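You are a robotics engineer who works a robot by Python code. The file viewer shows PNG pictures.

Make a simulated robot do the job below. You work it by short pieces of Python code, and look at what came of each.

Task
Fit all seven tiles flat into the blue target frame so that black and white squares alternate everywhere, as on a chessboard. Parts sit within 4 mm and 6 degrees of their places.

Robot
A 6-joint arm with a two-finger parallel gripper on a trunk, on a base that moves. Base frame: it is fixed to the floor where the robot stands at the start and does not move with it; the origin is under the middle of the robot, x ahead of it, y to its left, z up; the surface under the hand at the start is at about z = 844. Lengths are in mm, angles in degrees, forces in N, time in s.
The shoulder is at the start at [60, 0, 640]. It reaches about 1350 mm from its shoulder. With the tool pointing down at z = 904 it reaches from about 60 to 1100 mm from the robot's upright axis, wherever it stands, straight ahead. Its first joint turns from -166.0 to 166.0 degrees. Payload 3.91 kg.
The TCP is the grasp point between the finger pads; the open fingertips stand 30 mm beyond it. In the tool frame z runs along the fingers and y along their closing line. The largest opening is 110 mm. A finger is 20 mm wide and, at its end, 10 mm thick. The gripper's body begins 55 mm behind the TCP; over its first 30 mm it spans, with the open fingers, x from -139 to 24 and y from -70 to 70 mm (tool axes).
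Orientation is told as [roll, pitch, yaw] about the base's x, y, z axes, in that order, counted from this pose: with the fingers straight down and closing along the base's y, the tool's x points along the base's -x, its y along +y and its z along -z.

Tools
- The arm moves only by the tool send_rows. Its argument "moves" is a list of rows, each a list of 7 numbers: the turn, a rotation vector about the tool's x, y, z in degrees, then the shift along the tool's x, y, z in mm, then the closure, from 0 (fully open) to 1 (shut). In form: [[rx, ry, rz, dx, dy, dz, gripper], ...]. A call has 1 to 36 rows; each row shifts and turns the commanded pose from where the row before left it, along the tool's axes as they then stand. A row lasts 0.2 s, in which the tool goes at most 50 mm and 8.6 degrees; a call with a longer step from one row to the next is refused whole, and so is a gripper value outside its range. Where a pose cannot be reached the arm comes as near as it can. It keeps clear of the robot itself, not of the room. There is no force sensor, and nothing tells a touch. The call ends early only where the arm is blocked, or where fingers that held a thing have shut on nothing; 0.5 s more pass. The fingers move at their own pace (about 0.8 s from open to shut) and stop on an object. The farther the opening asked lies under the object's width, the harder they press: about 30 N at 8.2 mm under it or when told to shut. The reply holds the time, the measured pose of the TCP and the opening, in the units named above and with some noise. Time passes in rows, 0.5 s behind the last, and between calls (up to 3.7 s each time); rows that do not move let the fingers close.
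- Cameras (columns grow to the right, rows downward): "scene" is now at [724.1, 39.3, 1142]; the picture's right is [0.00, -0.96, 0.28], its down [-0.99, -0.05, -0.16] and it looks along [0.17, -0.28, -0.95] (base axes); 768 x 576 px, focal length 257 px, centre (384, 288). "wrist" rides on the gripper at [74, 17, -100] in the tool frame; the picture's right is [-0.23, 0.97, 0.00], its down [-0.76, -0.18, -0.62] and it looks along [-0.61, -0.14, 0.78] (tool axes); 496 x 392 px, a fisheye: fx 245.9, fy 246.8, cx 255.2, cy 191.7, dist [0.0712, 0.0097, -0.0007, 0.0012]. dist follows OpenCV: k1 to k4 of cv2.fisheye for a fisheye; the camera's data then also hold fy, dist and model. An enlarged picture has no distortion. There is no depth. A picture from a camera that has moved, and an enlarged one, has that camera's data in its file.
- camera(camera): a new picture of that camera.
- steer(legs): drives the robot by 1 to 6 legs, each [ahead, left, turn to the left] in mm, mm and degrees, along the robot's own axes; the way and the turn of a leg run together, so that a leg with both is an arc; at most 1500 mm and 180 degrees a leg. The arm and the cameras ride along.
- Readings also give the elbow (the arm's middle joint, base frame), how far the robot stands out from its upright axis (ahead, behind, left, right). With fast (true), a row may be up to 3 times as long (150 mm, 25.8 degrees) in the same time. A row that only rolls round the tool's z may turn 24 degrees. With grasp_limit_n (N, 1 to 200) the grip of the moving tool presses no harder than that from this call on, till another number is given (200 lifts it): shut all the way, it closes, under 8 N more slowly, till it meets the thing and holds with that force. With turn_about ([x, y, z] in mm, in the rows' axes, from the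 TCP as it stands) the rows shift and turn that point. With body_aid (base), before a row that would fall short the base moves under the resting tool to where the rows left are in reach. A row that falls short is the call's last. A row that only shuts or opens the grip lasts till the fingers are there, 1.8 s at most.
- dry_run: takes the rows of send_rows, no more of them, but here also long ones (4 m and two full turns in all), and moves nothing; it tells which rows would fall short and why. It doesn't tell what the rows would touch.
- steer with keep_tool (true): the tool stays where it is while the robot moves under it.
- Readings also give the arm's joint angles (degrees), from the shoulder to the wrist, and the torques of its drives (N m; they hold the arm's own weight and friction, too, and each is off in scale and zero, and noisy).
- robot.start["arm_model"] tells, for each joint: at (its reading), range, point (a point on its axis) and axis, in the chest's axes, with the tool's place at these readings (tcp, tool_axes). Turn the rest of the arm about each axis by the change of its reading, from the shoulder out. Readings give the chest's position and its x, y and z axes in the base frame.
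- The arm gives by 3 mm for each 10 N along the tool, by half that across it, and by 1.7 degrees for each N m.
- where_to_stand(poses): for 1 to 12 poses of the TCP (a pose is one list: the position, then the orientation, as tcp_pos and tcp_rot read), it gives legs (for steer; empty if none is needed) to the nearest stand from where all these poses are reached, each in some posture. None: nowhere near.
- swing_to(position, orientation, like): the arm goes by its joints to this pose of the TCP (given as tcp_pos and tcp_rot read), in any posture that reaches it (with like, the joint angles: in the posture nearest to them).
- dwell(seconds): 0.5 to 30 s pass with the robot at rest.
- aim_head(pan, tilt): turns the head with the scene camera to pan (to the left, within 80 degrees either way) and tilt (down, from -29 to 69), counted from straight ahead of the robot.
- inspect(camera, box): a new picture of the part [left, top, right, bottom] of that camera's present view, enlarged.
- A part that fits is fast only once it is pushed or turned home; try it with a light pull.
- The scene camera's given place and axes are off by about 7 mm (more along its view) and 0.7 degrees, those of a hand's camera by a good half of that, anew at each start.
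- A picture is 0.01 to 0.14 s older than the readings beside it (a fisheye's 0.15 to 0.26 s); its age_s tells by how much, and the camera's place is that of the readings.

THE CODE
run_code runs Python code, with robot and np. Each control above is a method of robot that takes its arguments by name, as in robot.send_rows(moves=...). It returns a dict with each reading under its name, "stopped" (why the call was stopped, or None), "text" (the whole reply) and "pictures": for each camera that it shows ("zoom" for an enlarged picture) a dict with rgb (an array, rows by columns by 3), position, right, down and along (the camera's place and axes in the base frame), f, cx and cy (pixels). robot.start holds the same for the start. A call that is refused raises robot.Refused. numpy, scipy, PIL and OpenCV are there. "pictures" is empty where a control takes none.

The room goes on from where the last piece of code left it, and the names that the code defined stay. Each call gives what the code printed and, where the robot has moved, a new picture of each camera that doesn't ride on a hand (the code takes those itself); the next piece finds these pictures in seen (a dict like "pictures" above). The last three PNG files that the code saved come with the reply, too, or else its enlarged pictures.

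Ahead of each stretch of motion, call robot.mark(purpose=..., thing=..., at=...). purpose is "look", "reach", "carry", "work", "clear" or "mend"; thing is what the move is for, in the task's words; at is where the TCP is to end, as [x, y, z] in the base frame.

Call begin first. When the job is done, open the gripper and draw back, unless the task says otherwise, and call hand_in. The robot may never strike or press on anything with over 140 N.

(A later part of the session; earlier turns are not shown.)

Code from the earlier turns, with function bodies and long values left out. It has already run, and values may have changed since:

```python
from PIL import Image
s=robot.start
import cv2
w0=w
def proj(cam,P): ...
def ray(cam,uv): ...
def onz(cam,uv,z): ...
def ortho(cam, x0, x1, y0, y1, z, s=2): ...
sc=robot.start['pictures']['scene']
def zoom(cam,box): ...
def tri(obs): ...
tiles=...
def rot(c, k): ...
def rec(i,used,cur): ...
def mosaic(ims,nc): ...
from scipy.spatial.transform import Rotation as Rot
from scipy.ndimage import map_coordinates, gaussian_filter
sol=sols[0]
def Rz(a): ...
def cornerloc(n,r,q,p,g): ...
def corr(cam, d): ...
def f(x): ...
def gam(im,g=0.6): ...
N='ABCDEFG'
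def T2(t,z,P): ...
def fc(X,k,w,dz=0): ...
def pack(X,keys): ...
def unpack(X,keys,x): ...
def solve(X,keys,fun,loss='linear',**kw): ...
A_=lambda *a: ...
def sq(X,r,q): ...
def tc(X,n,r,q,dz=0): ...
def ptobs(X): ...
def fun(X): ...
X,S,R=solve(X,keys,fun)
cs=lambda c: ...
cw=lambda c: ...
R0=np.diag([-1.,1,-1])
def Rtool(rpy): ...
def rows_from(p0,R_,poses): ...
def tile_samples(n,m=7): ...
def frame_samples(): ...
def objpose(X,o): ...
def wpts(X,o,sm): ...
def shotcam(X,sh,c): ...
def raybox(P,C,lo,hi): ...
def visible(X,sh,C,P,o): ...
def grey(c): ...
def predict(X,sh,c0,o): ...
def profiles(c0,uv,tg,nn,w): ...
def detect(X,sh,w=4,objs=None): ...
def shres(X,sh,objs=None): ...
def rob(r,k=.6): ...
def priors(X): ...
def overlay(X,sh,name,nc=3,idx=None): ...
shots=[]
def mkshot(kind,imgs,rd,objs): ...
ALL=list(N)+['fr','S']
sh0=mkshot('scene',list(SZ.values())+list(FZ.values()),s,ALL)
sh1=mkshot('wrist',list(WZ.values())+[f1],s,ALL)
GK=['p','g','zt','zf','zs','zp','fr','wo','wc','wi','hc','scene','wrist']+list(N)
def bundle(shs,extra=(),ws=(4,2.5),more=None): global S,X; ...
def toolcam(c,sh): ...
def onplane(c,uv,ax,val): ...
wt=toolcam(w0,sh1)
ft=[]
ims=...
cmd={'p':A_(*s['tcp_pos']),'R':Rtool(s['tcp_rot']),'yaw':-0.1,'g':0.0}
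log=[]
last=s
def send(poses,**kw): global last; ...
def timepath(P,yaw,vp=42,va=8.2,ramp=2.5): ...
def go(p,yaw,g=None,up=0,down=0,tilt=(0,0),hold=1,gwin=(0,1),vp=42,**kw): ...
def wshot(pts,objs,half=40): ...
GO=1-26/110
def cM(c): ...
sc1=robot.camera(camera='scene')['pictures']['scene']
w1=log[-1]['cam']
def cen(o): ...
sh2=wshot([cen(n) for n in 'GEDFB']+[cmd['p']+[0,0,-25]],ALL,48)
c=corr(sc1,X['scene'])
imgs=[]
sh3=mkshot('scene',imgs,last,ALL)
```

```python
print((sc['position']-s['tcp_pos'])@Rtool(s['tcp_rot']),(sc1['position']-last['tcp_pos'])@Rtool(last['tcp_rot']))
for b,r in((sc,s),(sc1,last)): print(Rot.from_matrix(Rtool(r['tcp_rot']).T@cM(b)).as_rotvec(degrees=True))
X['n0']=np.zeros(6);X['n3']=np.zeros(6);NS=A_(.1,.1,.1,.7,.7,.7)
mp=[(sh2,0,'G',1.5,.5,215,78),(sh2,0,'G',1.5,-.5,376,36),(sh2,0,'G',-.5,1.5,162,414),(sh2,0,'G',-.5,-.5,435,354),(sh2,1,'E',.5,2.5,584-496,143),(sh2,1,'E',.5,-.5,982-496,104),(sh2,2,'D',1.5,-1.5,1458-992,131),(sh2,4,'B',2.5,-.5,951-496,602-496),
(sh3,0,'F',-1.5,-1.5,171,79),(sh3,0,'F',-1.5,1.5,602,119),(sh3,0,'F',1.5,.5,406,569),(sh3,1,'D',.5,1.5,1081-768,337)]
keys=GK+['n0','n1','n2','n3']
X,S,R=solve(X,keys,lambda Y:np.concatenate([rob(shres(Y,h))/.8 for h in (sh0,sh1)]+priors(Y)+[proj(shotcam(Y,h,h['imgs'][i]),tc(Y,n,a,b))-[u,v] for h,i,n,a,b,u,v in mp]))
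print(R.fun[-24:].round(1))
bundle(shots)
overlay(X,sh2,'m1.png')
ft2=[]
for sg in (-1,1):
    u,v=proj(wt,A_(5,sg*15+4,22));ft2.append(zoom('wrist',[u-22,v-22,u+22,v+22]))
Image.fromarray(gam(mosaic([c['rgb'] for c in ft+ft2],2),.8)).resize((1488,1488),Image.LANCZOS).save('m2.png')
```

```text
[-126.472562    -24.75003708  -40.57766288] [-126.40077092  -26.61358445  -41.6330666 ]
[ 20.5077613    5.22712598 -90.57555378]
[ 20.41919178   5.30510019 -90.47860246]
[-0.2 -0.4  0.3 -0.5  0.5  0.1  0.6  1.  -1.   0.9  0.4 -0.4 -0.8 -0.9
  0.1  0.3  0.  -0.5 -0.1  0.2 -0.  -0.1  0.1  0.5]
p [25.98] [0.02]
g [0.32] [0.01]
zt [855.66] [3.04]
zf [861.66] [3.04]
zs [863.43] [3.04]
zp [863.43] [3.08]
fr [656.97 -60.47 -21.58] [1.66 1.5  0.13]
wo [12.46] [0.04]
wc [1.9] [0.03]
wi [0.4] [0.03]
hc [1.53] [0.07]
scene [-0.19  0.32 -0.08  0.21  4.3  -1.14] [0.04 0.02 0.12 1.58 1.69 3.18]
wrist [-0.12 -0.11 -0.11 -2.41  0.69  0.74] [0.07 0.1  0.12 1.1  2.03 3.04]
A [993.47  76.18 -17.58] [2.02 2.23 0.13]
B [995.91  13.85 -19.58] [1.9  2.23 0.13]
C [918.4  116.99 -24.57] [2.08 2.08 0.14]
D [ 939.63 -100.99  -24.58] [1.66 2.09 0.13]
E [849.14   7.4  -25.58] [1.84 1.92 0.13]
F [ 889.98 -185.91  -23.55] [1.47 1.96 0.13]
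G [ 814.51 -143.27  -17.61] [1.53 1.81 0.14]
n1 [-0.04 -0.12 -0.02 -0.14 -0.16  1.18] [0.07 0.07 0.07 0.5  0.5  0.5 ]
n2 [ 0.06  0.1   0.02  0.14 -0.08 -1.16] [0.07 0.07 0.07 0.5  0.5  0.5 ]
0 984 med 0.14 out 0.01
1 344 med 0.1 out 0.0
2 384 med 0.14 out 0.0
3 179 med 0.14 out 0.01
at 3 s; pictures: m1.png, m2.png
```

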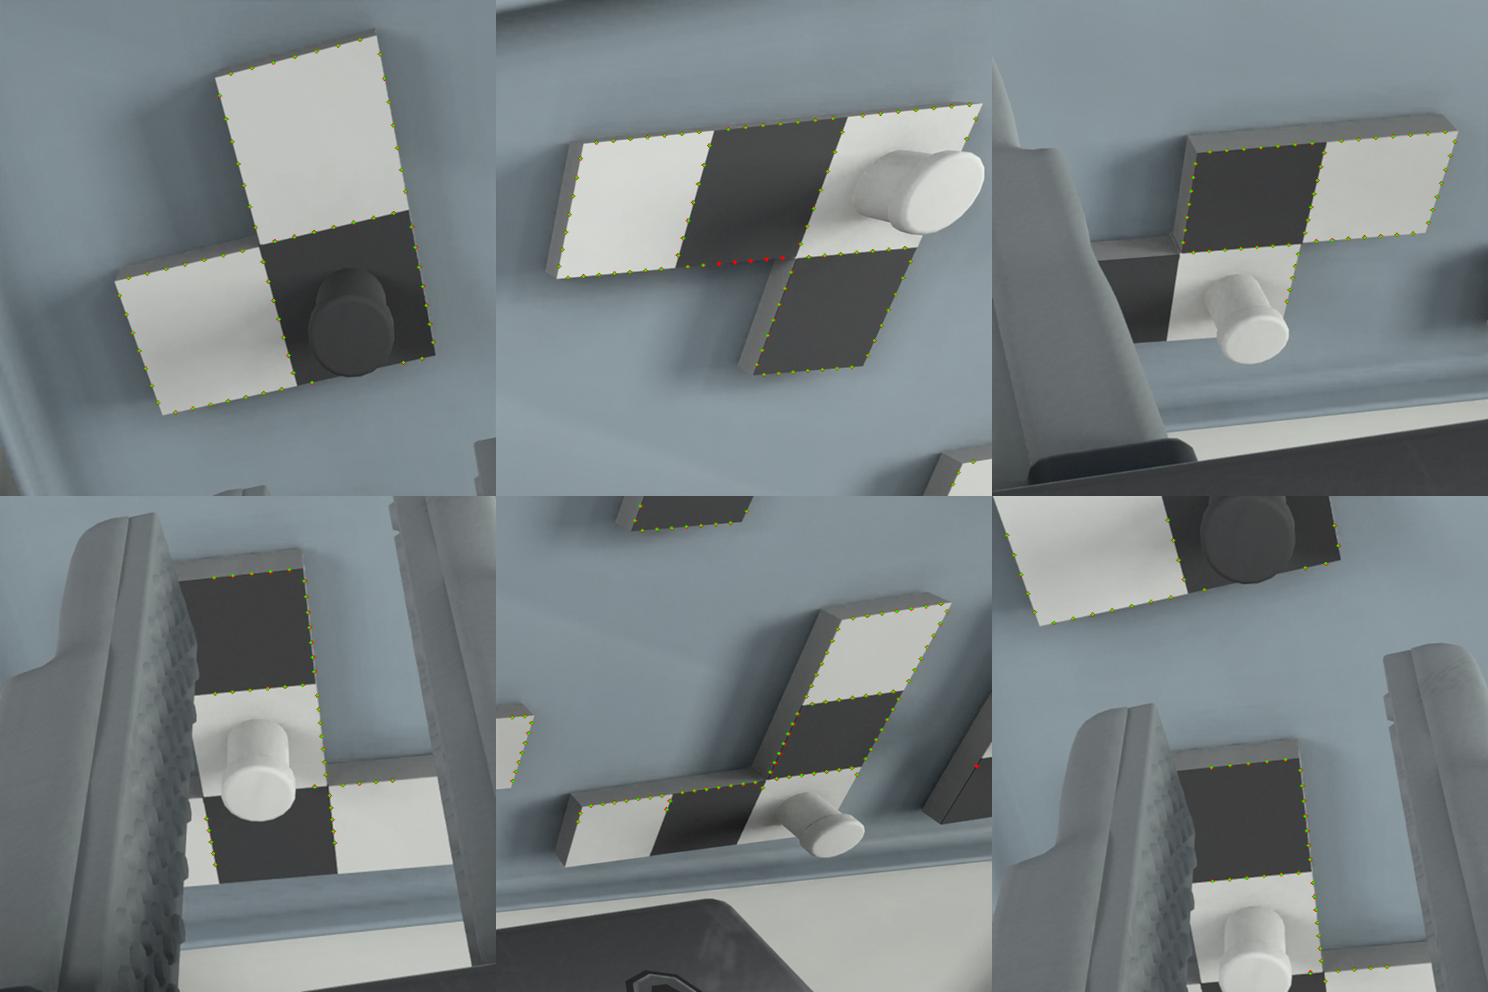

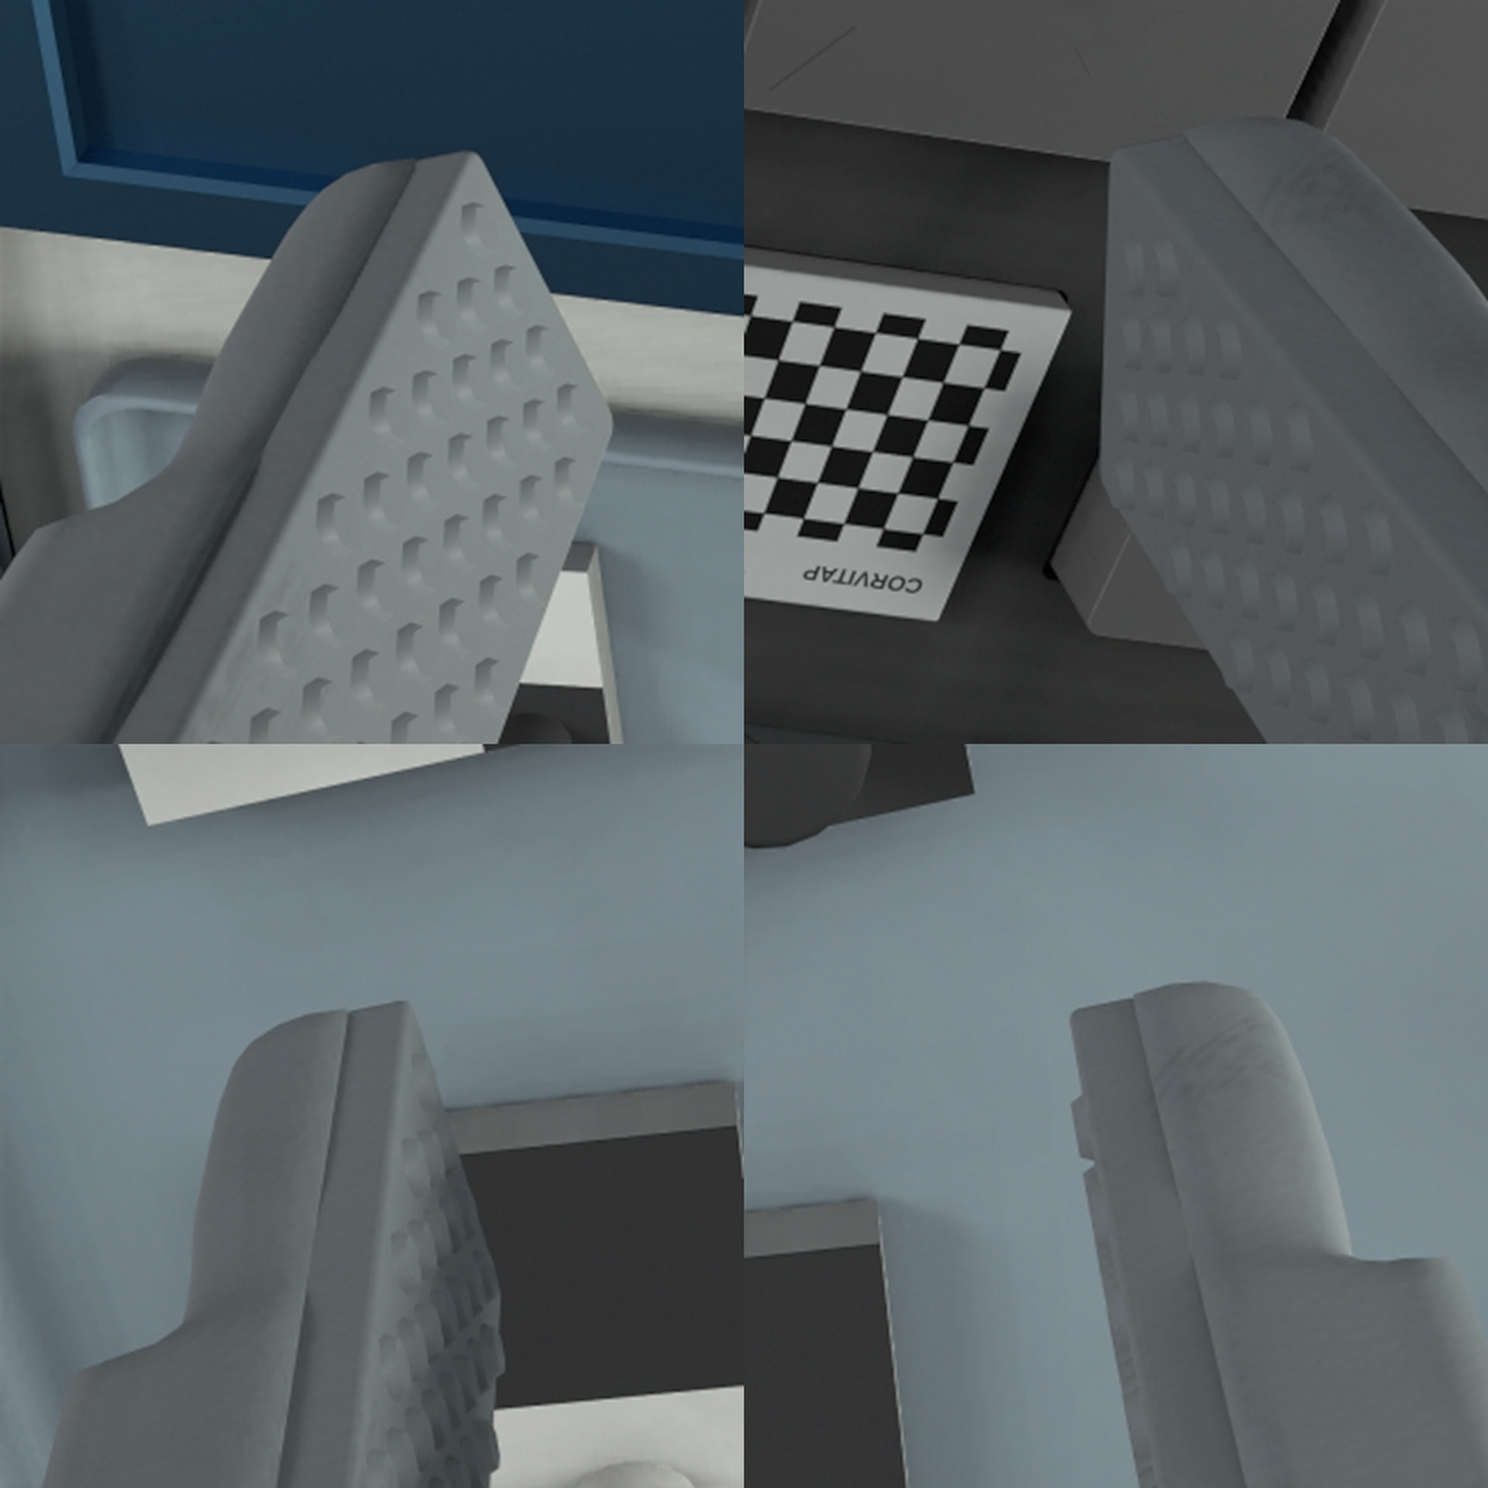

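```python
HR0=Rot.from_rotvec([-27.48,-34.40,98.69],degrees=True).as_matrix()
X['H']=A_(0,0,0,74,17,-100)
def Hcam(X,c):
    c=dict(c);M=Rot.from_rotvec(np.radians(X['H'][:3])).as_matrix()@HR0
    c['position']=X['H'][3:];c['right'],c['down'],c['along']=M.T;return c
def toolpose(X,sh):
    c=shotcam(X,sh,sh['imgs'][0]);M=Rot.from_rotvec(np.radians(X['H'][:3])).as_matrix()@HR0
    Rt=cM(c)@M.T;return c['position']-Rt@X['H'][3:],Rt
X['fg']=A_(9.8,.5,29.8)
fobs=[(ft[0],1,-1,109.9,473,151),(ft[0],-1,-1,109.9,614,423),(ft[1],1,1,109.9,1112-744,151),(ft[1],-1,1,109.9,1099-744,485),(ft2[0],1,-1,25.9,406,1000-744),(ft2[1],1,1,25.9,1070-744,1012-744)]
def fres(X): return np.concatenate([proj(Hcam(X,c),A_(a*X['fg'][0],b*(o/2+X['fg'][1]),X['fg'][2]))-A_(u,v)/1.5 for c,a,b,o,u,v in fobs])
def more(X):
    r=[fres(X)/2,(X['fg']-[9.8,.5,29.8])/[.5,.5,.3]]
    for h in shots:
        if h['kind']=='wrist':
            p,Rt=toolpose(X,h);r+=[(p-h['pos'])/.7,Rot.from_matrix(Rt@h['R'].T).as_rotvec(degrees=True)/.1]
    return np.concatenate(r)
GK+=['H','fg']
bundle(shots,['n0','n3'],more=more,ws=(2.5,));print(fres(X).round(1))
def rpy(Rt): return Rot.from_matrix(Rt@R0.T).as_euler('xyz',degrees=True)
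for h in (sh1,sh2): p,Rt=toolpose(X,h);print(p.round(2),rpy(Rt).round(2),h['pos'],h['rot'])
```

```text
p [25.89] [0.05]
g [0.31] [0.01]
zt [857.6] [0.85]
zf [863.6] [0.85]
zs [865.38] [0.85]
zp [865.38] [0.98]
fr [653.65 -61.14 -21.45] [0.54 0.49 0.08]
wo [12.42] [0.04]
wc [1.9] [0.03]
wi [0.4] [0.03]
hc [1.54] [0.07]
scene [-0.19  0.31 -0.21  1.28  7.71 -2.73] [0.09 0.08 0.1  0.73 0.8  0.89]
wrist [-0.11 -0.03 -0.2  -4.44 -0.75 -1.85] [0.07 0.08 0.09 0.7  0.71 0.85]
A [988.76  75.86 -17.45] [0.89 0.67 0.09]
B [991.32  13.73 -19.45] [0.87 0.65 0.08]
C [913.83 116.36 -24.43] [0.81 0.64 0.09]
D [ 935.48 -100.87  -24.45] [0.78 0.6  0.09]
E [845.04   6.95 -25.45] [0.69 0.54 0.09]
F [ 886.18 -185.6   -23.43] [0.73 0.62 0.08]
G [ 810.87 -143.3   -17.47] [0.64 0.55 0.09]
H [ 1.8000e-01 -8.0000e-02 -1.4000e-01  7.7540e+01  1.2470e+01 -1.0074e+02] [0.07 0.08 0.08 0.3  0.24 0.52]
fg [ 9.77  0.92 29.8 ] [0.08 0.14 0.3 ]
n1 [-0.03 -0.11 -0.01 -0.17 -0.29  0.98] [0.07 0.07 0.07 0.55 0.54 0.52]
n2 [ 0.05  0.09  0.03  0.01 -0.03 -0.97] [0.07 0.07 0.07 0.54 0.54 0.52]
n0 [ 0.01 -0.04  0.    0.29 -0.18 -0.39] [0.08 0.09 0.07 0.55 0.54 0.52]
n3 [-0.    0.05 -0.   -0.46  0.29  0.39] [0.08 0.09 0.07 0.55 0.55 0.52]
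0 984 med 0.13 out 0.01
1 344 med 0.1 out 0.0
2 384 med 0.15 out 0.0
3 179 med 0.14 out 0.01
[-0.5 -0.8 -0.7  0.8 -0.6  0.1  0.3 -0.5  1.3  0.2 -0.   0. ]
[ 597.66   64.88 1101.31] [-0.08  0.06 -0.03] [ 597.6   64.2 1101.6] [-0.1  0.1 -0.1]
[ 820.99 -144.16  946.29] [ -0.09  -0.06 -17.56] [ 820.7 -143.7  946. ] [ -0.1  -0.1 -17.5]
at 3 s; pictures: none, as the robot has not moved
```

```python
def coarse(X,sh,key,objs,rng=3,idx=(3,4,5),step=.5,rz=None):
    # brute-force shift search on edge strength
    best=None;data=[]
    for c0 in sh['imgs']:
        for o in objs:
            sm,uv,tg,nn,sc_=predict(X,sh,c0,o)
            if len(sm)<3: continue
            J=[]
            for i in idx:
                Y=dict(X);Y[key]=X[key].copy();Y[key][i]+=1
                J.append(((proj(shotcam(Y,sh,c0),wpts(Y,o,sm))-uv)*nn).sum(1))
            ss,G=profiles(c0,uv,tg,nn,70);G=np.where(sm[:,9:10]==0,np.abs(G),G*sm[:,9:10])
            data.append((np.array(J).T,gaussian_filter(np.sqrt(np.maximum(G-.7,0)),[0,6])))
    J=np.concatenate([d[0] for d in data]);G=np.concatenate([d[1] for d in data])
    rg=np.broadcast_to(rng,len(idx));st=np.broadcast_to(step,len(idx))
    D=np.stack(np.meshgrid(*[np.arange(-a,a+.01,b) for a,b in zip(rg,st)],indexing='ij'),-1).reshape(-1,len(idx))
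    scv=np.concatenate([G[np.arange(len(J)),np.clip(np.rint((d@J.T+70)*4).astype(int),0,G.shape[1]-1)].sum(1) for d in np.array_split(D,max(1,len(D)//3000))])
    X[key]=X[key].copy();X[key][list(idx)]+=D[np.argmax(scv)];return D[np.argmax(scv)]
def locate(sh,static,free=(),quiet=False):
    global X
    k='n%d'%sh['id'];coarse(X,sh,k,static)
    for w in (6,3,2):
        detect(X,sh,w,static)
        X,S_,R=solve(X,[k],lambda Y:np.r_[rob(shres(Y,sh),w/4)/.5,Y[k]/NS],max_nfev=15)
    for o in free:
        six=len(X[o])==6
        coarse(X,sh,o,[o],idx=(0,1,2,3) if six else (0,1,2),rng=(2.5,2.5,3,2) if six else (2,2,3),step=(.5,.5,1,.5) if six else (.25,.25,.5));x0=X[o].copy()
        for w in (6,3,2):
            detect(X,sh,w,[o])
            X,So,R=solve(X,[o],lambda Y:np.r_[rob(shres(Y,sh),w/4)/.5,(Y[o]-x0)/3],max_nfev=15)
        if not quiet: print(o,X[o].round(2),So[o].round(2))
    detect(X,sh,2.5)
    p,Rt=toolpose(X,sh);sh['cmdp']=cmd['p'].copy() if 'cmdp' not in sh else sh['cmdp'];sh['cmdR']=cmd['R'].copy() if 'cmdR' not in sh else sh['cmdR']
    print('noise',X[k].round(2),'sd',S_[k].round(2),{o:(len(r),float(np.median(np.abs(r)).round(2))) for o in sh['objs'] for r in [shres(X,sh,[o])] if len(r)})
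    print('tool',p.round(2),rpy(Rt).round(2),'minus cmd',(p-sh['cmdp']).round(2),Rot.from_matrix(Rt@sh['cmdR'].T).as_rotvec(degrees=True).round(2))
    return p,Rt
def cells(o):
    Rm,t=objpose(X,o);return [t+Rm@A_(-c[0],-c[1],0)*X['p'][0] for c in tiles[o[0]][0]]
robot.mark(purpose='reach',thing='small three-square L tile',at=[811,-143,891])
go(A_(810.9,-143.3,890.8)-[0,1.5,1.2],-17.5,vp=25)
sh=wshot([cen(n) for n in 'GEDB']+[cells('G')[2]],ALL,52)
p,Rt=locate(sh,list('GEDBF'))
print('knob in tool',(objpose(X,'G')[1]-p)@Rt)
overlay(X,sh,'m1.png')
```

```text
n 6 cmd [ 810.9 -144.8  889.6] | t 4.9 [810.4, -143.4, 890.1] [-0.1, 0.0, -17.5] open 25.9 stop None 
  j [10.8, 17.0, 0.0, 87.7, 0.0, 75.0, 6.7] [-0.06, -42.61, -0.25, -21.92, -0.15, -0.18, 0.08]
noise [ 0.    0.    0.1  -1.25  0.15  2.48] sd [0.06 0.04 0.02 0.08 0.08 0.19] {'B': (27, 0.05), 'E': (93, 0.09)}
tool [ 809.47 -143.22  892.54] [-7.000e-02 -1.000e-02 -1.756e+01] minus cmd [-1.43  1.58  2.94] [-0.07  0.02 -0.06]
knob in tool [-1.35848845  0.39152933 34.93564024]
at 5 s; pictures: scene, m1.png
```

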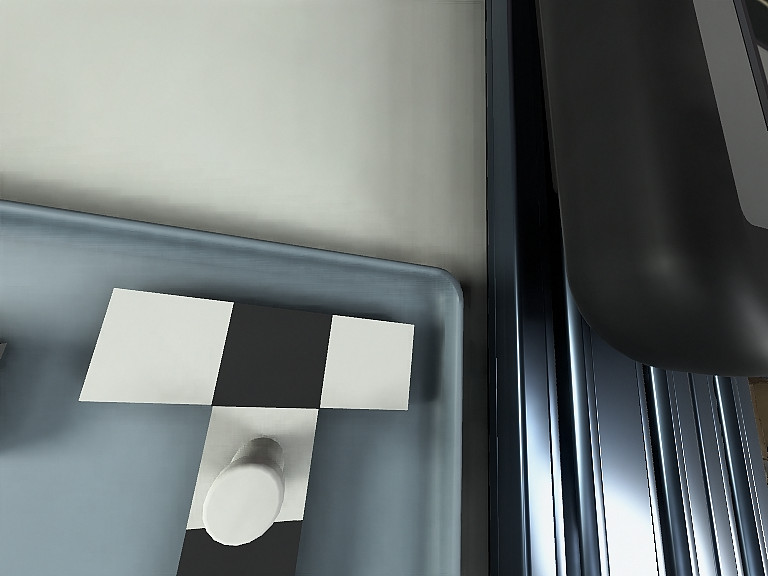

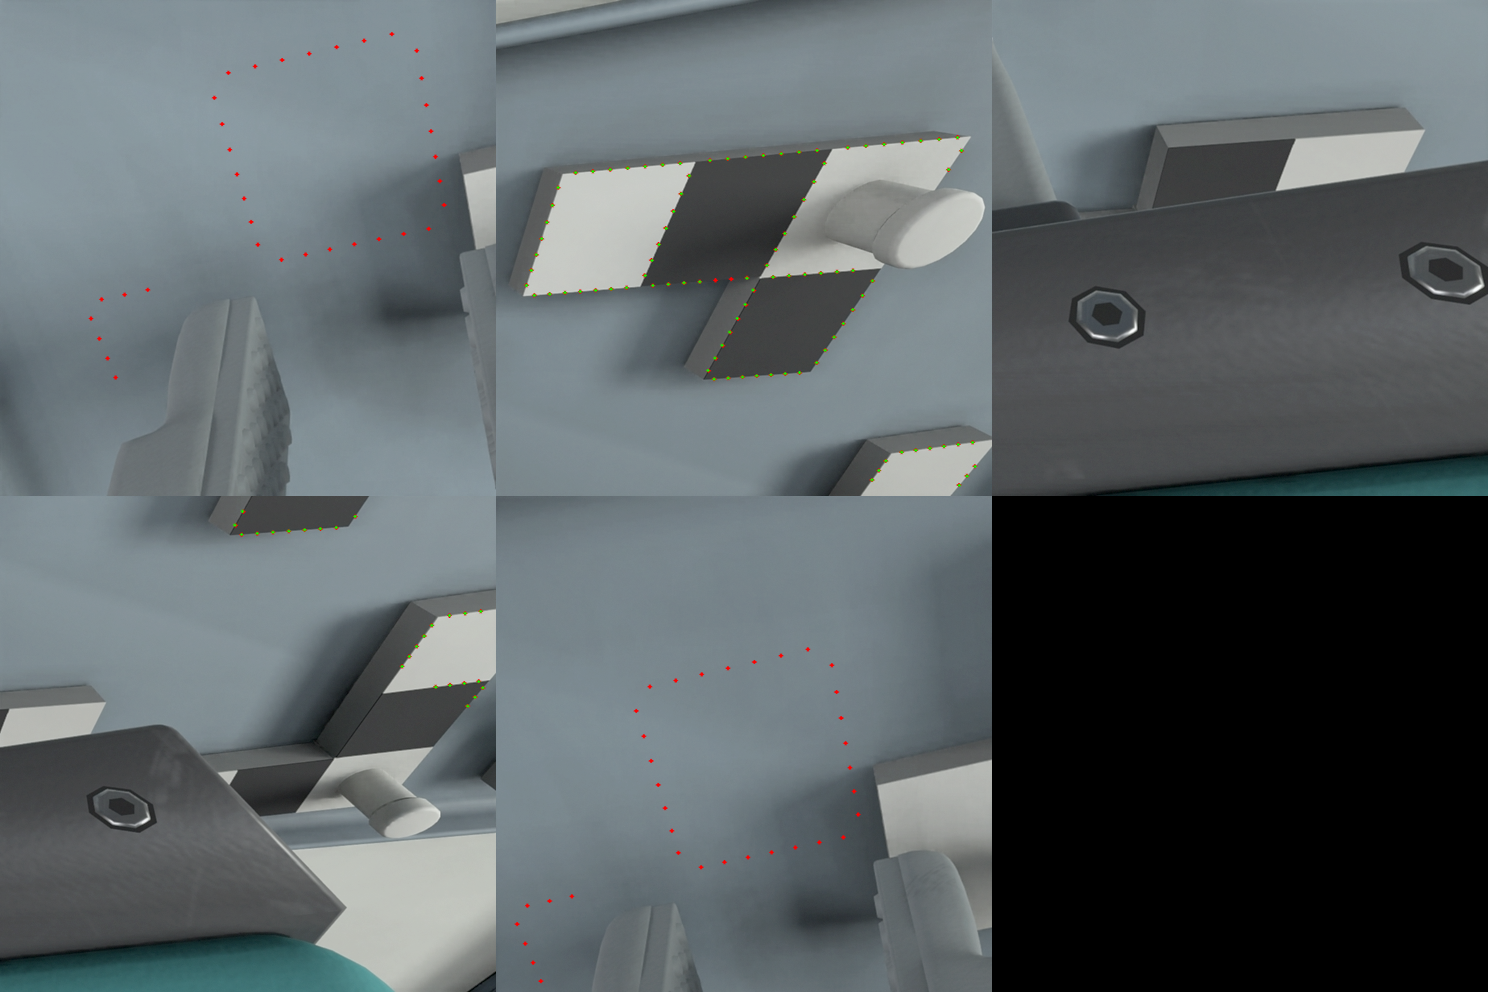

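```python
c=robot.camera(camera='wrist')['pictures']['wrist']
Image.fromarray(c['rgb']).resize((992,784),Image.LANCZOS).save('w0.png')
z=zoom('wrist',[250,90,420,260]);Image.fromarray(gam(z['rgb'],.7)).resize((992,992),Image.LANCZOS).save('m1.png')
```

```text
at 5 s; pictures: w0.png, m1.png
```

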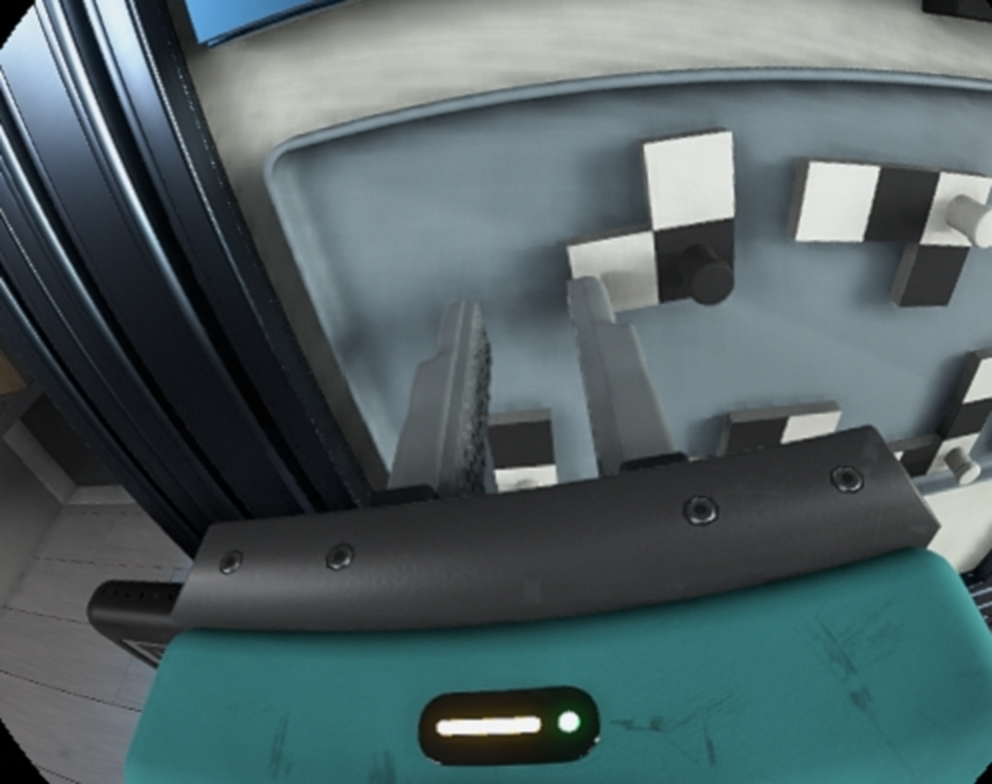

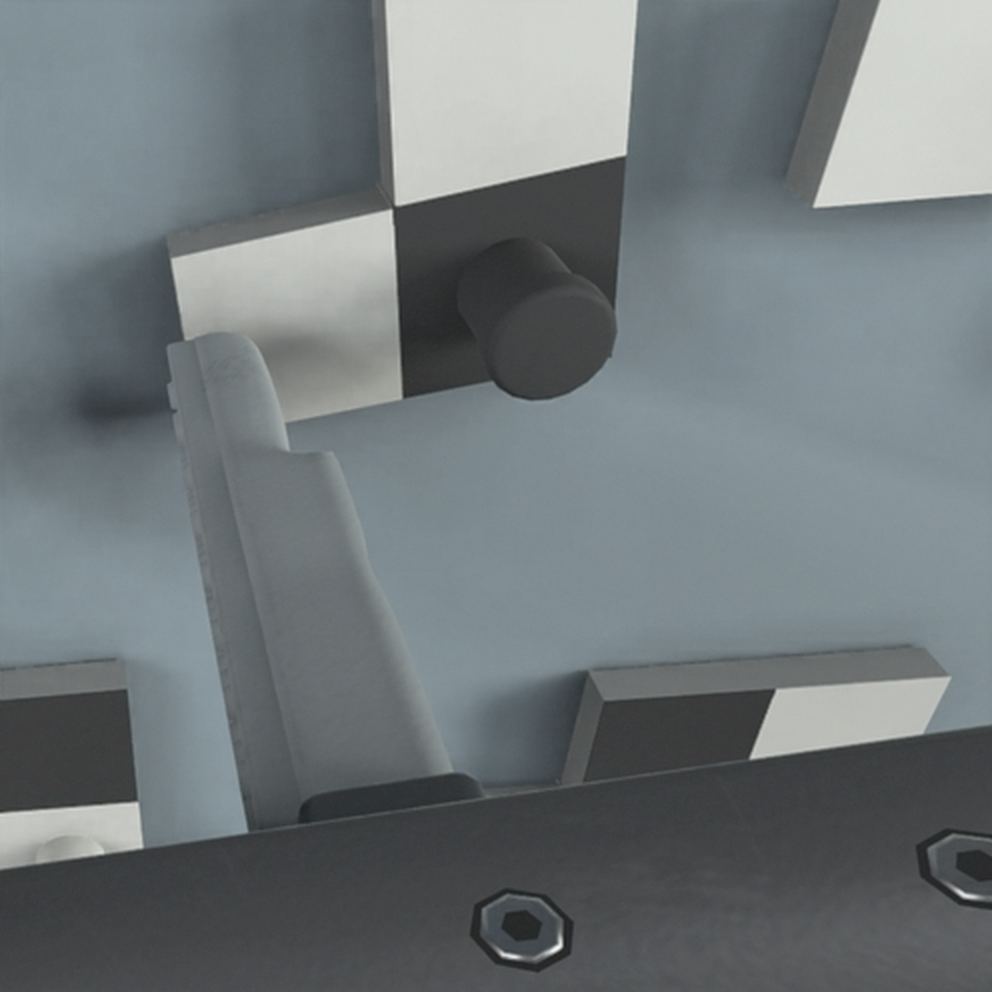

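```python
sh4=sh
cz=shotcam(X,sh4,z);P1=onz(cz,A_(394,208)/2,X['zt'][0]);print(P1)
X['G1']=np.r_[(P1-Rz(-17.5)@A_(-13,-13,0))[:2],-17.5]
def objpose(X,o):
    if o=='fr': return Rz(X['fr'][2]),A_(X['fr'][0],X['fr'][1],X['zf'][0])
    if o=='S': return Rz(X['fr'][2]),T2(X['fr'],X['zs'][0],[2*X['p'][0],2.5*X['p'][0],0])
    t=X[o]
    if len(t)==6: return Rot.from_rotvec(np.radians([t[4],t[5],0])).as_matrix()@Rz(t[2]),A_(t[0],t[1],t[3])
    return Rz(t[2]),A_(t[0],t[1],X['zp'][0] if o[1:2]=='p' else X['zt'][0])
sh4['objs']=list('ABCDEF')+['G1','fr','S']
c=corr(log[-1]['cam'],X['wrist']);u,v=proj(c,cen('G1'))
sh4['imgs'][0]=zoom('wrist',[u-56,v-56,u+56,v+56]);sh4['imgs'][4]=z;sh4['imgs'].append(zoom('wrist',[220,180,300,260]))
locate(sh4,list('EDBF'),['G1'])
sh5=mkshot('scene',[zoom('scene',[50,270,450,570])],last,list('ABCDEF'));X['n5']=np.zeros(6)
coarse(X,sh5,'n5',['F'])
for w in (8,4): 
    detect(X,sh5,w);X,_,_=solve(X,['n5'],lambda Y:np.r_[rob(shres(Y,sh5),w/4)/.5,Y['n5']/NS],max_nfev=15)
GK+=['G1'];bundle(shots,['n0','n3','n5'],more=more,ws=(3,2.5))
for h in (sh1,sh2,sh4): p,Rt=toolpose(X,h);print(p.round(2),rpy(Rt).round(2),h['pos'],h['rot'],((h['imgs'][0]['position']-h['pos'])@h['R']).round(1))
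overlay(X,sh4,'m1.png')
```

```text
[804.60482521 -97.85123929 857.60267418]
G1 [820.57 -89.36 -17.03] [0.02 0.02 0.05]
noise [-0.07 -0.02  0.11 -1.24  0.19  2.63] sd [0.03 0.03 0.02 0.05 0.05 0.05] {'B': (27, 0.11), 'E': (104, 0.1), 'F': (16, 0.12), 'G1': (89, 0.19)}
tool [ 809.47 -143.17  892.69] [ -0.13  -0.05 -17.55] minus cmd [-1.43  1.63  3.09] [-0.14 -0.01 -0.05]
p [25.97] [0.04]
g [0.32] [0.01]
zt [856.04] [0.73]
zf [862.11] [0.73]
zs [863.9] [0.73]
zp [863.9] [0.89]
fr [653.91 -61.23 -21.42] [0.46 0.42 0.07]
wo [12.45] [0.04]
wc [1.9] [0.03]
wi [0.4] [0.03]
hc [1.55] [0.07]
scene [-0.2   0.29 -0.24  1.04  7.13 -1.76] [0.08 0.07 0.09 0.61 0.67 0.79]
wrist [-0.1   0.   -0.25 -4.5  -0.75 -1.85] [0.06 0.07 0.08 0.58 0.6  0.76]
A [989.96  76.31 -17.43] [0.73 0.56 0.08]
B [992.55  14.01 -19.42] [0.71 0.54 0.08]
C [914.8  116.91 -24.41] [0.68 0.54 0.08]
D [ 936.6  -100.97  -24.43] [0.63 0.49 0.08]
E [845.85   7.14 -25.42] [0.57 0.45 0.08]
F [ 887.18 -185.97  -23.41] [0.58 0.49 0.08]
G [ 811.64 -143.58  -17.44] [0.52 0.44 0.09]
H [ 1.8000e-01 -7.0000e-02 -1.5000e-01  7.7500e+01  1.2450e+01 -1.0073e+02] [0.06 0.06 0.07 0.29 0.21 0.51]
fg [ 9.76  0.91 29.8 ] [0.08 0.14 0.3 ]
G1 [821.37 -89.5  -16.99] [0.52 0.43 0.1 ]
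n1 [-0.02 -0.1  -0.05 -0.26 -0.05  0.54] [0.06 0.06 0.06 0.49 0.48 0.45]
n2 [ 0.07  0.09 -0.    0.64 -0.25 -1.97] [0.06 0.06 0.06 0.43 0.42 0.41]
n4 [-0.03 -0.01  0.09 -0.63 -0.05  1.44] [0.06 0.06 0.06 0.42 0.42 0.43]
n0 [-0.01 -0.05  0.   -0.01  0.03 -0.2 ] [0.07 0.08 0.06 0.49 0.48 0.45]
n3 [-0.01  0.05 -0.01 -0.03  0.08  0.08] [0.07 0.09 0.06 0.44 0.43 0.42]
n5 [ 0.03  0.01  0.   -0.19 -0.08  0.11] [0.08 0.09 0.06 0.43 0.43 0.44]
0 983 med 0.13 out 0.0
1 390 med 0.1 out 0.0
2 407 med 0.15 out 0.01
3 180 med 0.14 out 0.01
4 235 med 0.14 out 0.0
5 82 med 0.16 out 0.0
[ 597.54   65.14 1100.88] [-0.08  0.07 -0.02] [ 597.6   64.2 1101.6] [-0.1  0.1 -0.1] [ 74.5  17.2 -98.6]
[ 821.59 -144.35  945.31] [ -0.09  -0.05 -17.54] [ 820.7 -143.7  946. ] [ -0.1  -0.1 -17.5] [  74.5   16.2 -101. ]
[ 810.06 -143.38  891.51] [ -0.11  -0.02 -17.52] [ 810.4 -143.4  890.1] [ -0.1   0.  -17.5] [ 74.5  16.7 -99.7]
at 5 s; pictures: m1.png
```

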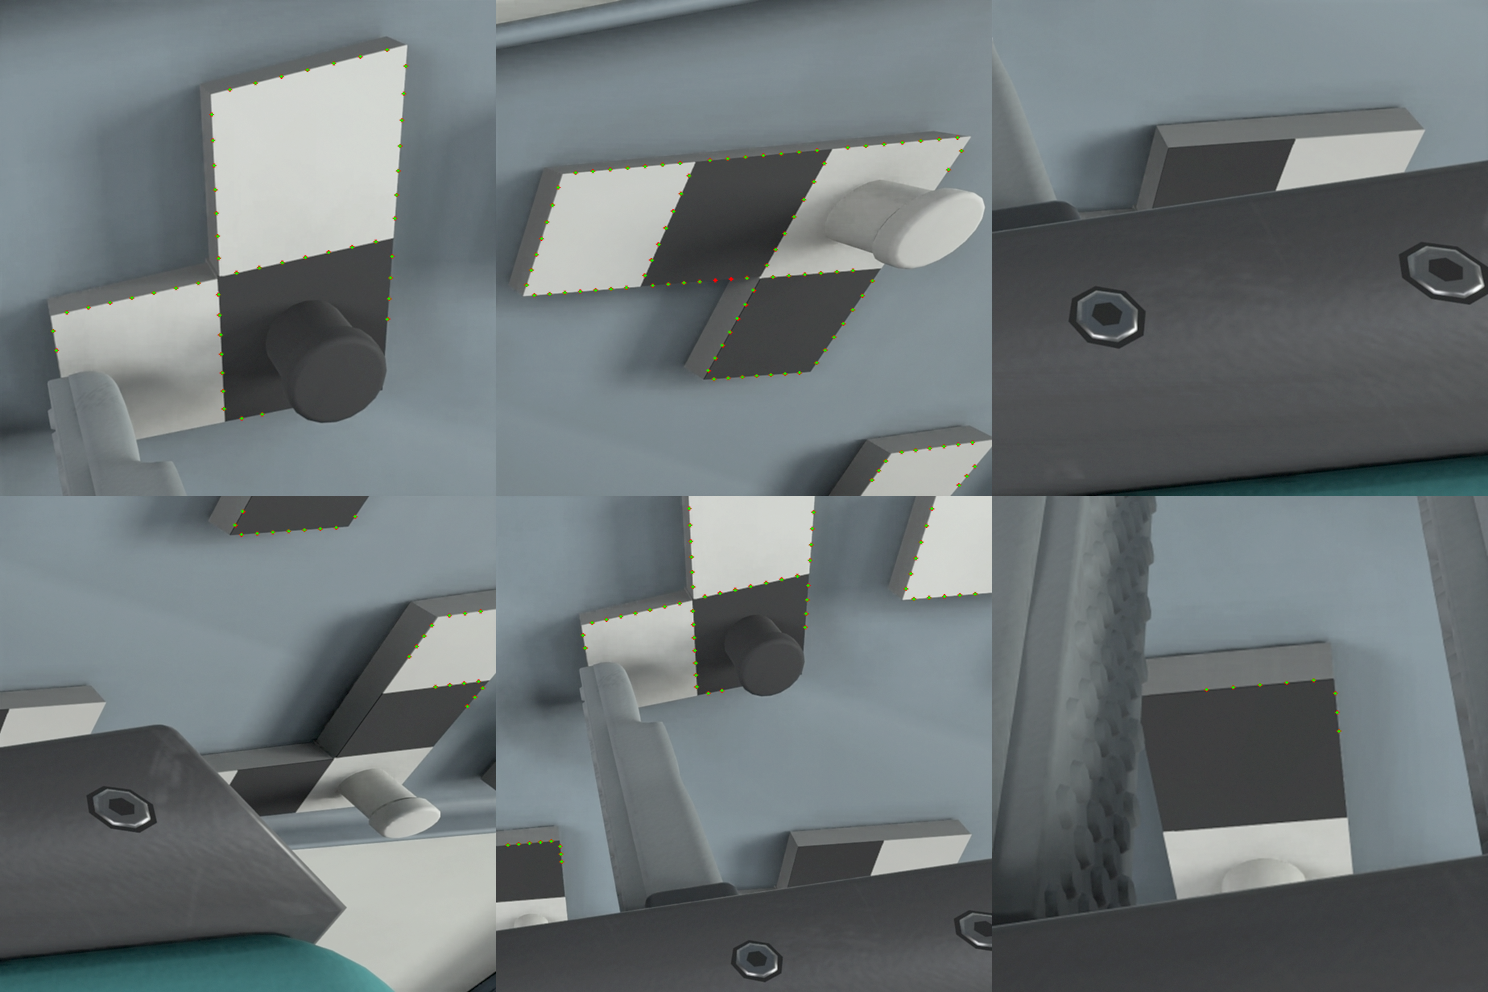

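```python
robot.mark(purpose='mend',thing='small three-square L tile',at=[821,-89,889])
go(A_(821.4,-89.5,889.0)-[0,1.0,1.0],-17.0,up=35,down=50,vp=20)
cur={n:n for n in N};cur['G']='G1'
def objs_now(): return list(cur.values())+['fr','S']
sh=wshot([cen('G1'),cells('G1')[1],cen('E'),cen('C')],objs_now(),56)
p,Rt=locate(sh,['G1','E','C'])
print('knob in tool',(objpose(X,'G1')[1]-p)@Rt)
overlay(X,sh,'m1.png',2)
```

```text
n 9 cmd [821.4 -90.5 888. ] | t 7.0 [821.5, -88.0, 886.8] [-0.1, 0.0, -17.0] open 25.9 stop None 
  j [6.6, 17.3, 0.0, 87.5, 0.0, 74.9, 10.4] [0.53, -43.41, -0.3, -22.59, -0.05, -0.05, 0.02]
noise [ 0.03 -0.06 -0.02 -0.78  0.01  0.58] sd [0.04 0.05 0.02 0.03 0.03 0.04] {'A': (10, 0.07), 'E': (115, 0.13), 'G1': (61, 0.15)}
tool [821.14 -88.32 887.42] [ -0.06  -0.02 -17.01] minus cmd [-0.26  2.18 -0.58] [-0.06  0.   -0.01]
knob in tool [-0.55888341 -1.03021621 31.38497363]
at 7 s; pictures: scene, m1.png
```

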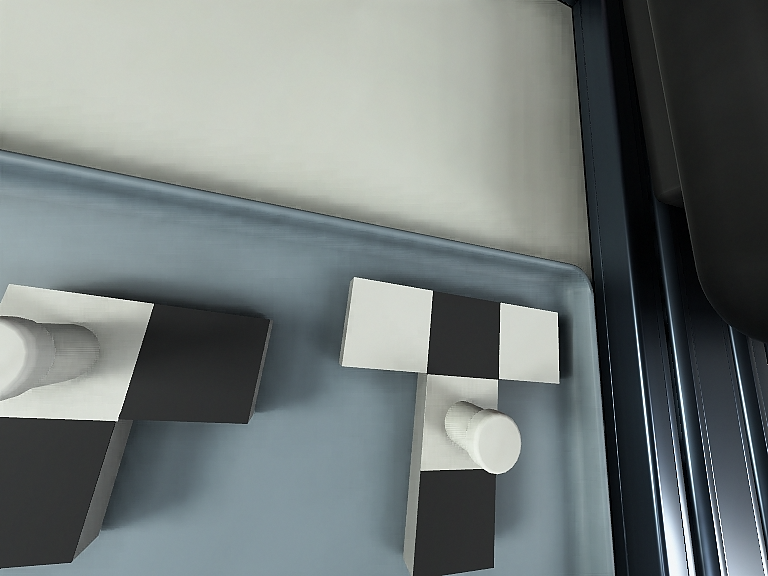

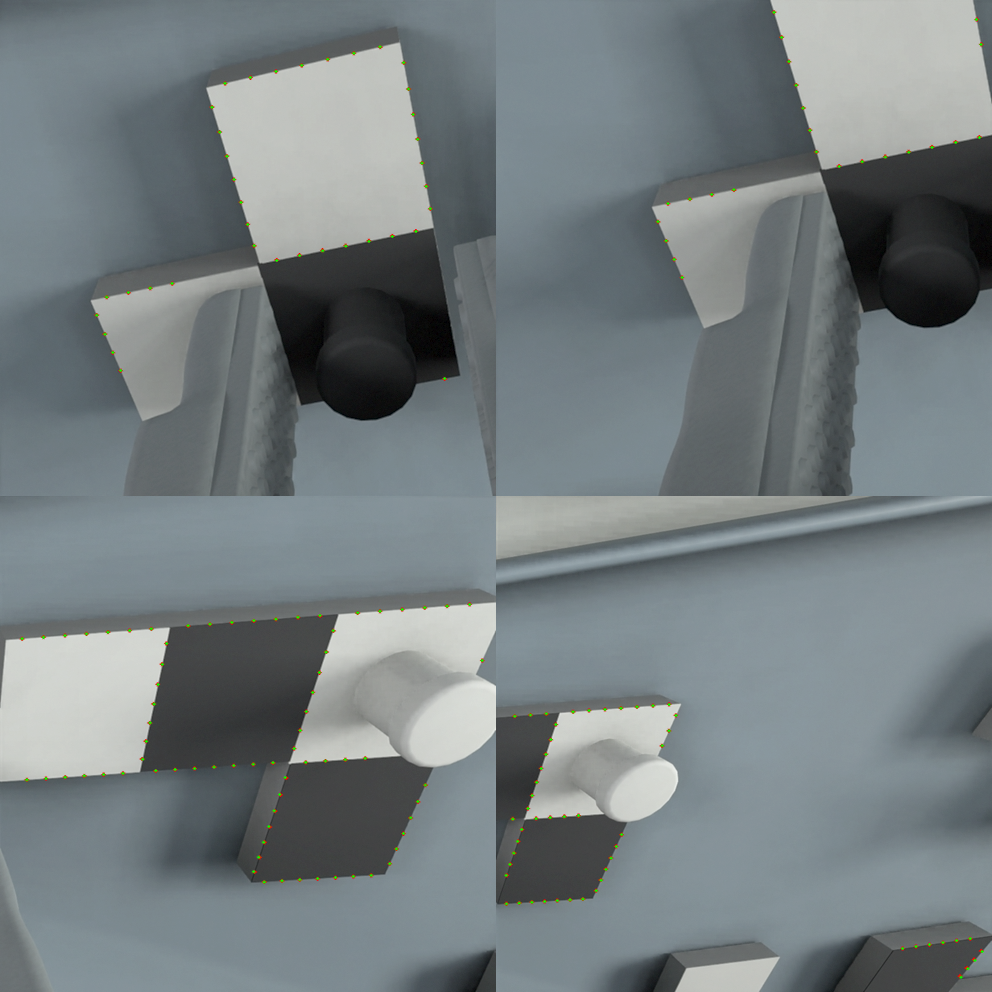

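```python
def target(n,off=(0,0)):
    k,(r,q),_=sol[n];p=X['p'][0]
    return T2(X['fr'],X['zp'][0],[(2-r)*p+off[0],(2.5-q)*p+off[1],0]),(X['fr'][2]+90*k+180)%360-180
def grip(g,n=1,**kw): return send([(cmd['p'],cmd['R'],g)]*n,**kw)
def inhand(o,p,Rt):
    Rm,t=objpose(X,o);return Rt.T@Rm,(t-p)@Rt
def pose6(Rm,t):
    nz=Rm[:,2];ax=np.cross([0,0,1],nz);rv=ax*np.arcsin(np.linalg.norm(ax))/(np.linalg.norm(ax)+1e-12)
    Q=Rot.from_rotvec(rv).as_matrix().T@Rm
    return A_(t[0],t[1],np.degrees(np.arctan2(Q[1,0],Q[0,0])),t[2],*np.degrees(rv[:2]))
IH=inhand('G1',p,Rt);IH[1][1]=0
robot.mark(purpose='reach',thing='small three-square L tile',at=[821,-89,889])
r=grip(1.0,2)
if 9<r['opening']<16:
    tp,ty=target('G');print(tp,ty)
    robot.mark(purpose='carry',thing='small three-square L tile',at=[float(v) for v in (tp+[0,0,31.5]).round()])
    go(tp+[0,0,31.4+6.8+5]-[0,1.7,0.5],ty,up=45,down=25)
    Image.fromarray(log[-1]['cam']['rgb']).resize((992,784),Image.LANCZOS).save('w0.png')
```

```text
n 2 cmd [821.4 -90.5 888. ] | t 7.8 [820.3, -86.6, 888.3] [-0.1, 0.1, -17.0] open 11.9 stop None 
  j [6.7, 17.3, 0.0, 87.4, 0.1, 75.1, 10.4] [0.51, -41.92, -0.12, -22.22, -0.04, -0.04, 0.04]
[692.30947255 -34.45090979 863.90351731] -111.42034462871874
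n 16 cmd [692.31 -36.15 906.6 ] | t 11.6 [691.8, -33.9, 906.7] [-0.2, 0.3, -111.4] open 11.9 stop None 
  j [3.1, 4.4, 0.0, 102.3, 0.4, 73.2, 108.3] [0.28, -29.77, -0.37, -21.72, -0.14, 0.05, 0.05]
at 12 s; pictures: scene, w0.png
```

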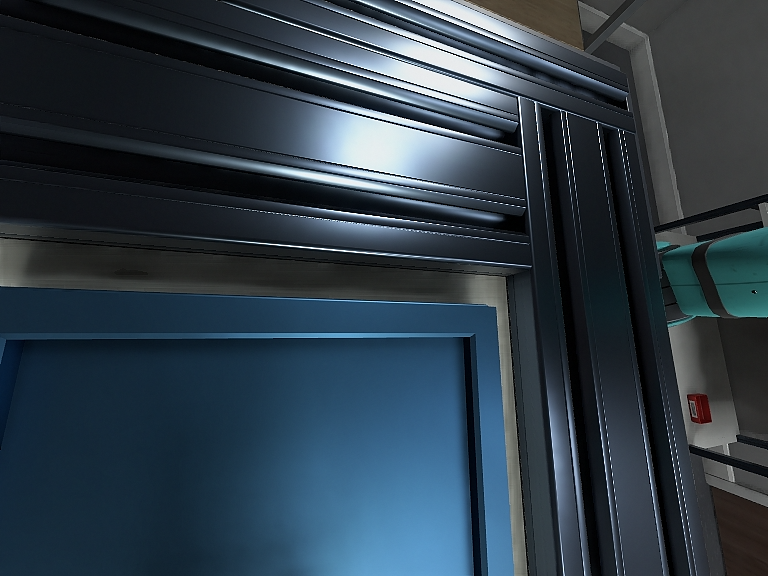

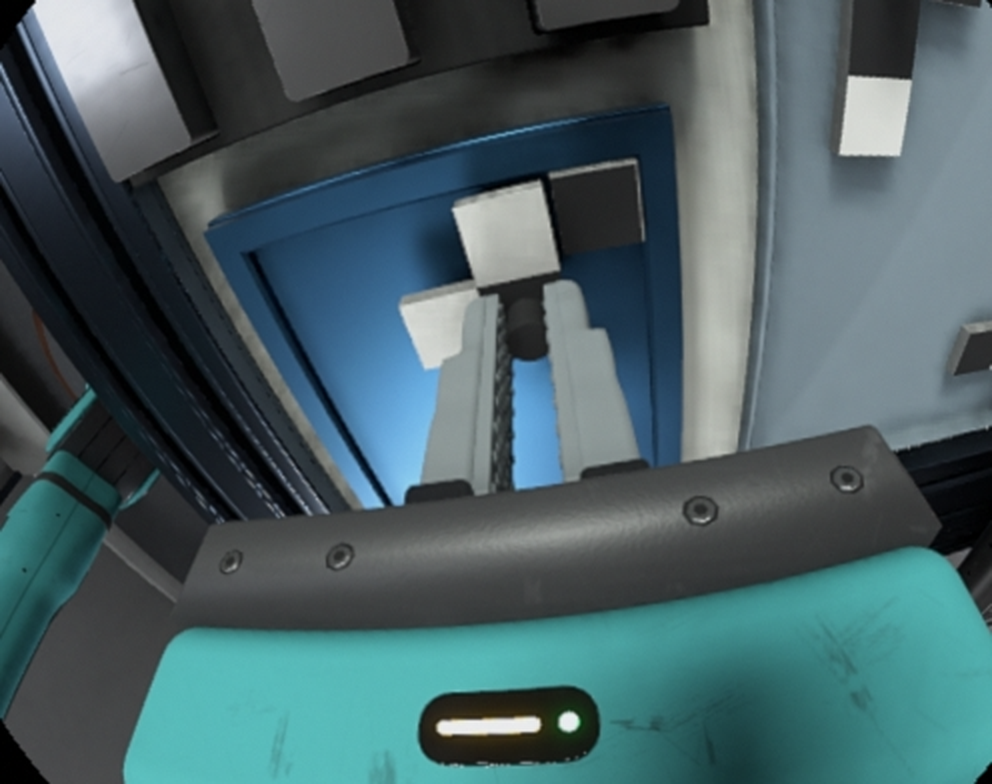

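```python
def fpt(r,q): p=X['p'][0];return T2(X['fr'],X['zf'][0],[(2-r)*p,(2.5-q)*p,0])
def heldshot(n,pts,static,half=44):
    o=n+'h%d'%len(shots);p=A_(*last['tcp_pos']);Rt=Rtool(last['tcp_rot'])
    X[o]=pose6(Rt@IH[0],p+Rt@IH[1]);cur[n]=o
    sh=wshot(cells(o)+pts,objs_now(),half)
    p,Rt=locate(sh,static,[o])
    ih=inhand(o,p,Rt);print('in hand',pose6(R0@ih[0],R0@ih[1]).round(2))
    report(o);return sh,p,Rt,ih
def report(o):
    n=o[0];tp,ty=target(n);Rm,t=objpose(X,o);F=Rz(X['fr'][2])
    print(o,'err u,v,z',((t-tp)@F).round(2),'yaw',round((X[o][2]-ty+180)%360-180,2),'cell z',[round(c[2]-tp[2],2) for c in cells(o)])
sh,p,Rt,ih=heldshot('G',[fpt(0,0),fpt(4,0),fpt(4.3,2),fpt(0,2),cells('E')[3]],['fr','S','E'])
overlay(X,sh,'m1.png',4)
for L in log[-3:-1]:
    h=dict(kind='wrist',imgs=[L['cam']],pos=A_(*L['r']['tcp_pos']),R=Rtool(L['r']['tcp_rot']),open=L['r']['opening'],objs=list('ABCDEF')+['fr','S'],id=999,cmdp=L['p'],cmdR=L['R']);X['n999']=np.zeros(6)
    locate(h,h['objs']);del X['n999']
```

```text
Gh7 [ 6.9157e+02 -3.3200e+01 -1.1013e+02  8.7547e+02 -1.0300e+00  1.1000e-01] [0.03 0.03 0.04 0.09 0.17 0.1 ]
noise [-0.4   0.1   0.7   0.68  3.38  0.73] sd [0.03 0.01 0.01 0.02 0.02 0.01] {'E': (51, 0.16), 'Gh7': (101, 0.21), 'fr': (166, 0.09), 'S': (18, 0.31)}
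tool [691.84 -32.64 907.2 ] [-2.70e-01 -1.10e-01 -1.11e+02] minus cmd [-0.47  3.51  0.59] [-0.    0.29  0.42]
in hand [  0.57   0.09   0.87 -31.72   0.54  -0.89]
Gh7 err u,v,z [-1.15  0.89 11.57] yaw 1.29 cell z [np.float64(11.57), np.float64(11.46), np.float64(11.12)]
noise [-0.01  0.02 -0.09 -0.83  0.06  0.87] sd [0.08 0.07 0.03 0.1  0.1  0.11] {'E': (83, 0.14), 'fr': (33, 0.14)}
tool [821.09 -88.27 887.71] [ -0.12   0.05 -17.07] minus cmd [-0.31  2.23 -0.29] [-0.1   0.09 -0.07]
noise [-0.02  0.03  0.   -0.23 -0.45 -0.62] sd [0.07 0.06 0.03 0.1  0.1  0.09] {'E': (83, 0.14), 'F': (6, 0.05), 'fr': (34, 0.12)}
tool [820.99 -88.37 888.54] [ -0.07   0.09 -17.09] minus cmd [-0.41  2.13  0.54] [-0.04  0.11 -0.09]
at 12 s; pictures: m1.png
```

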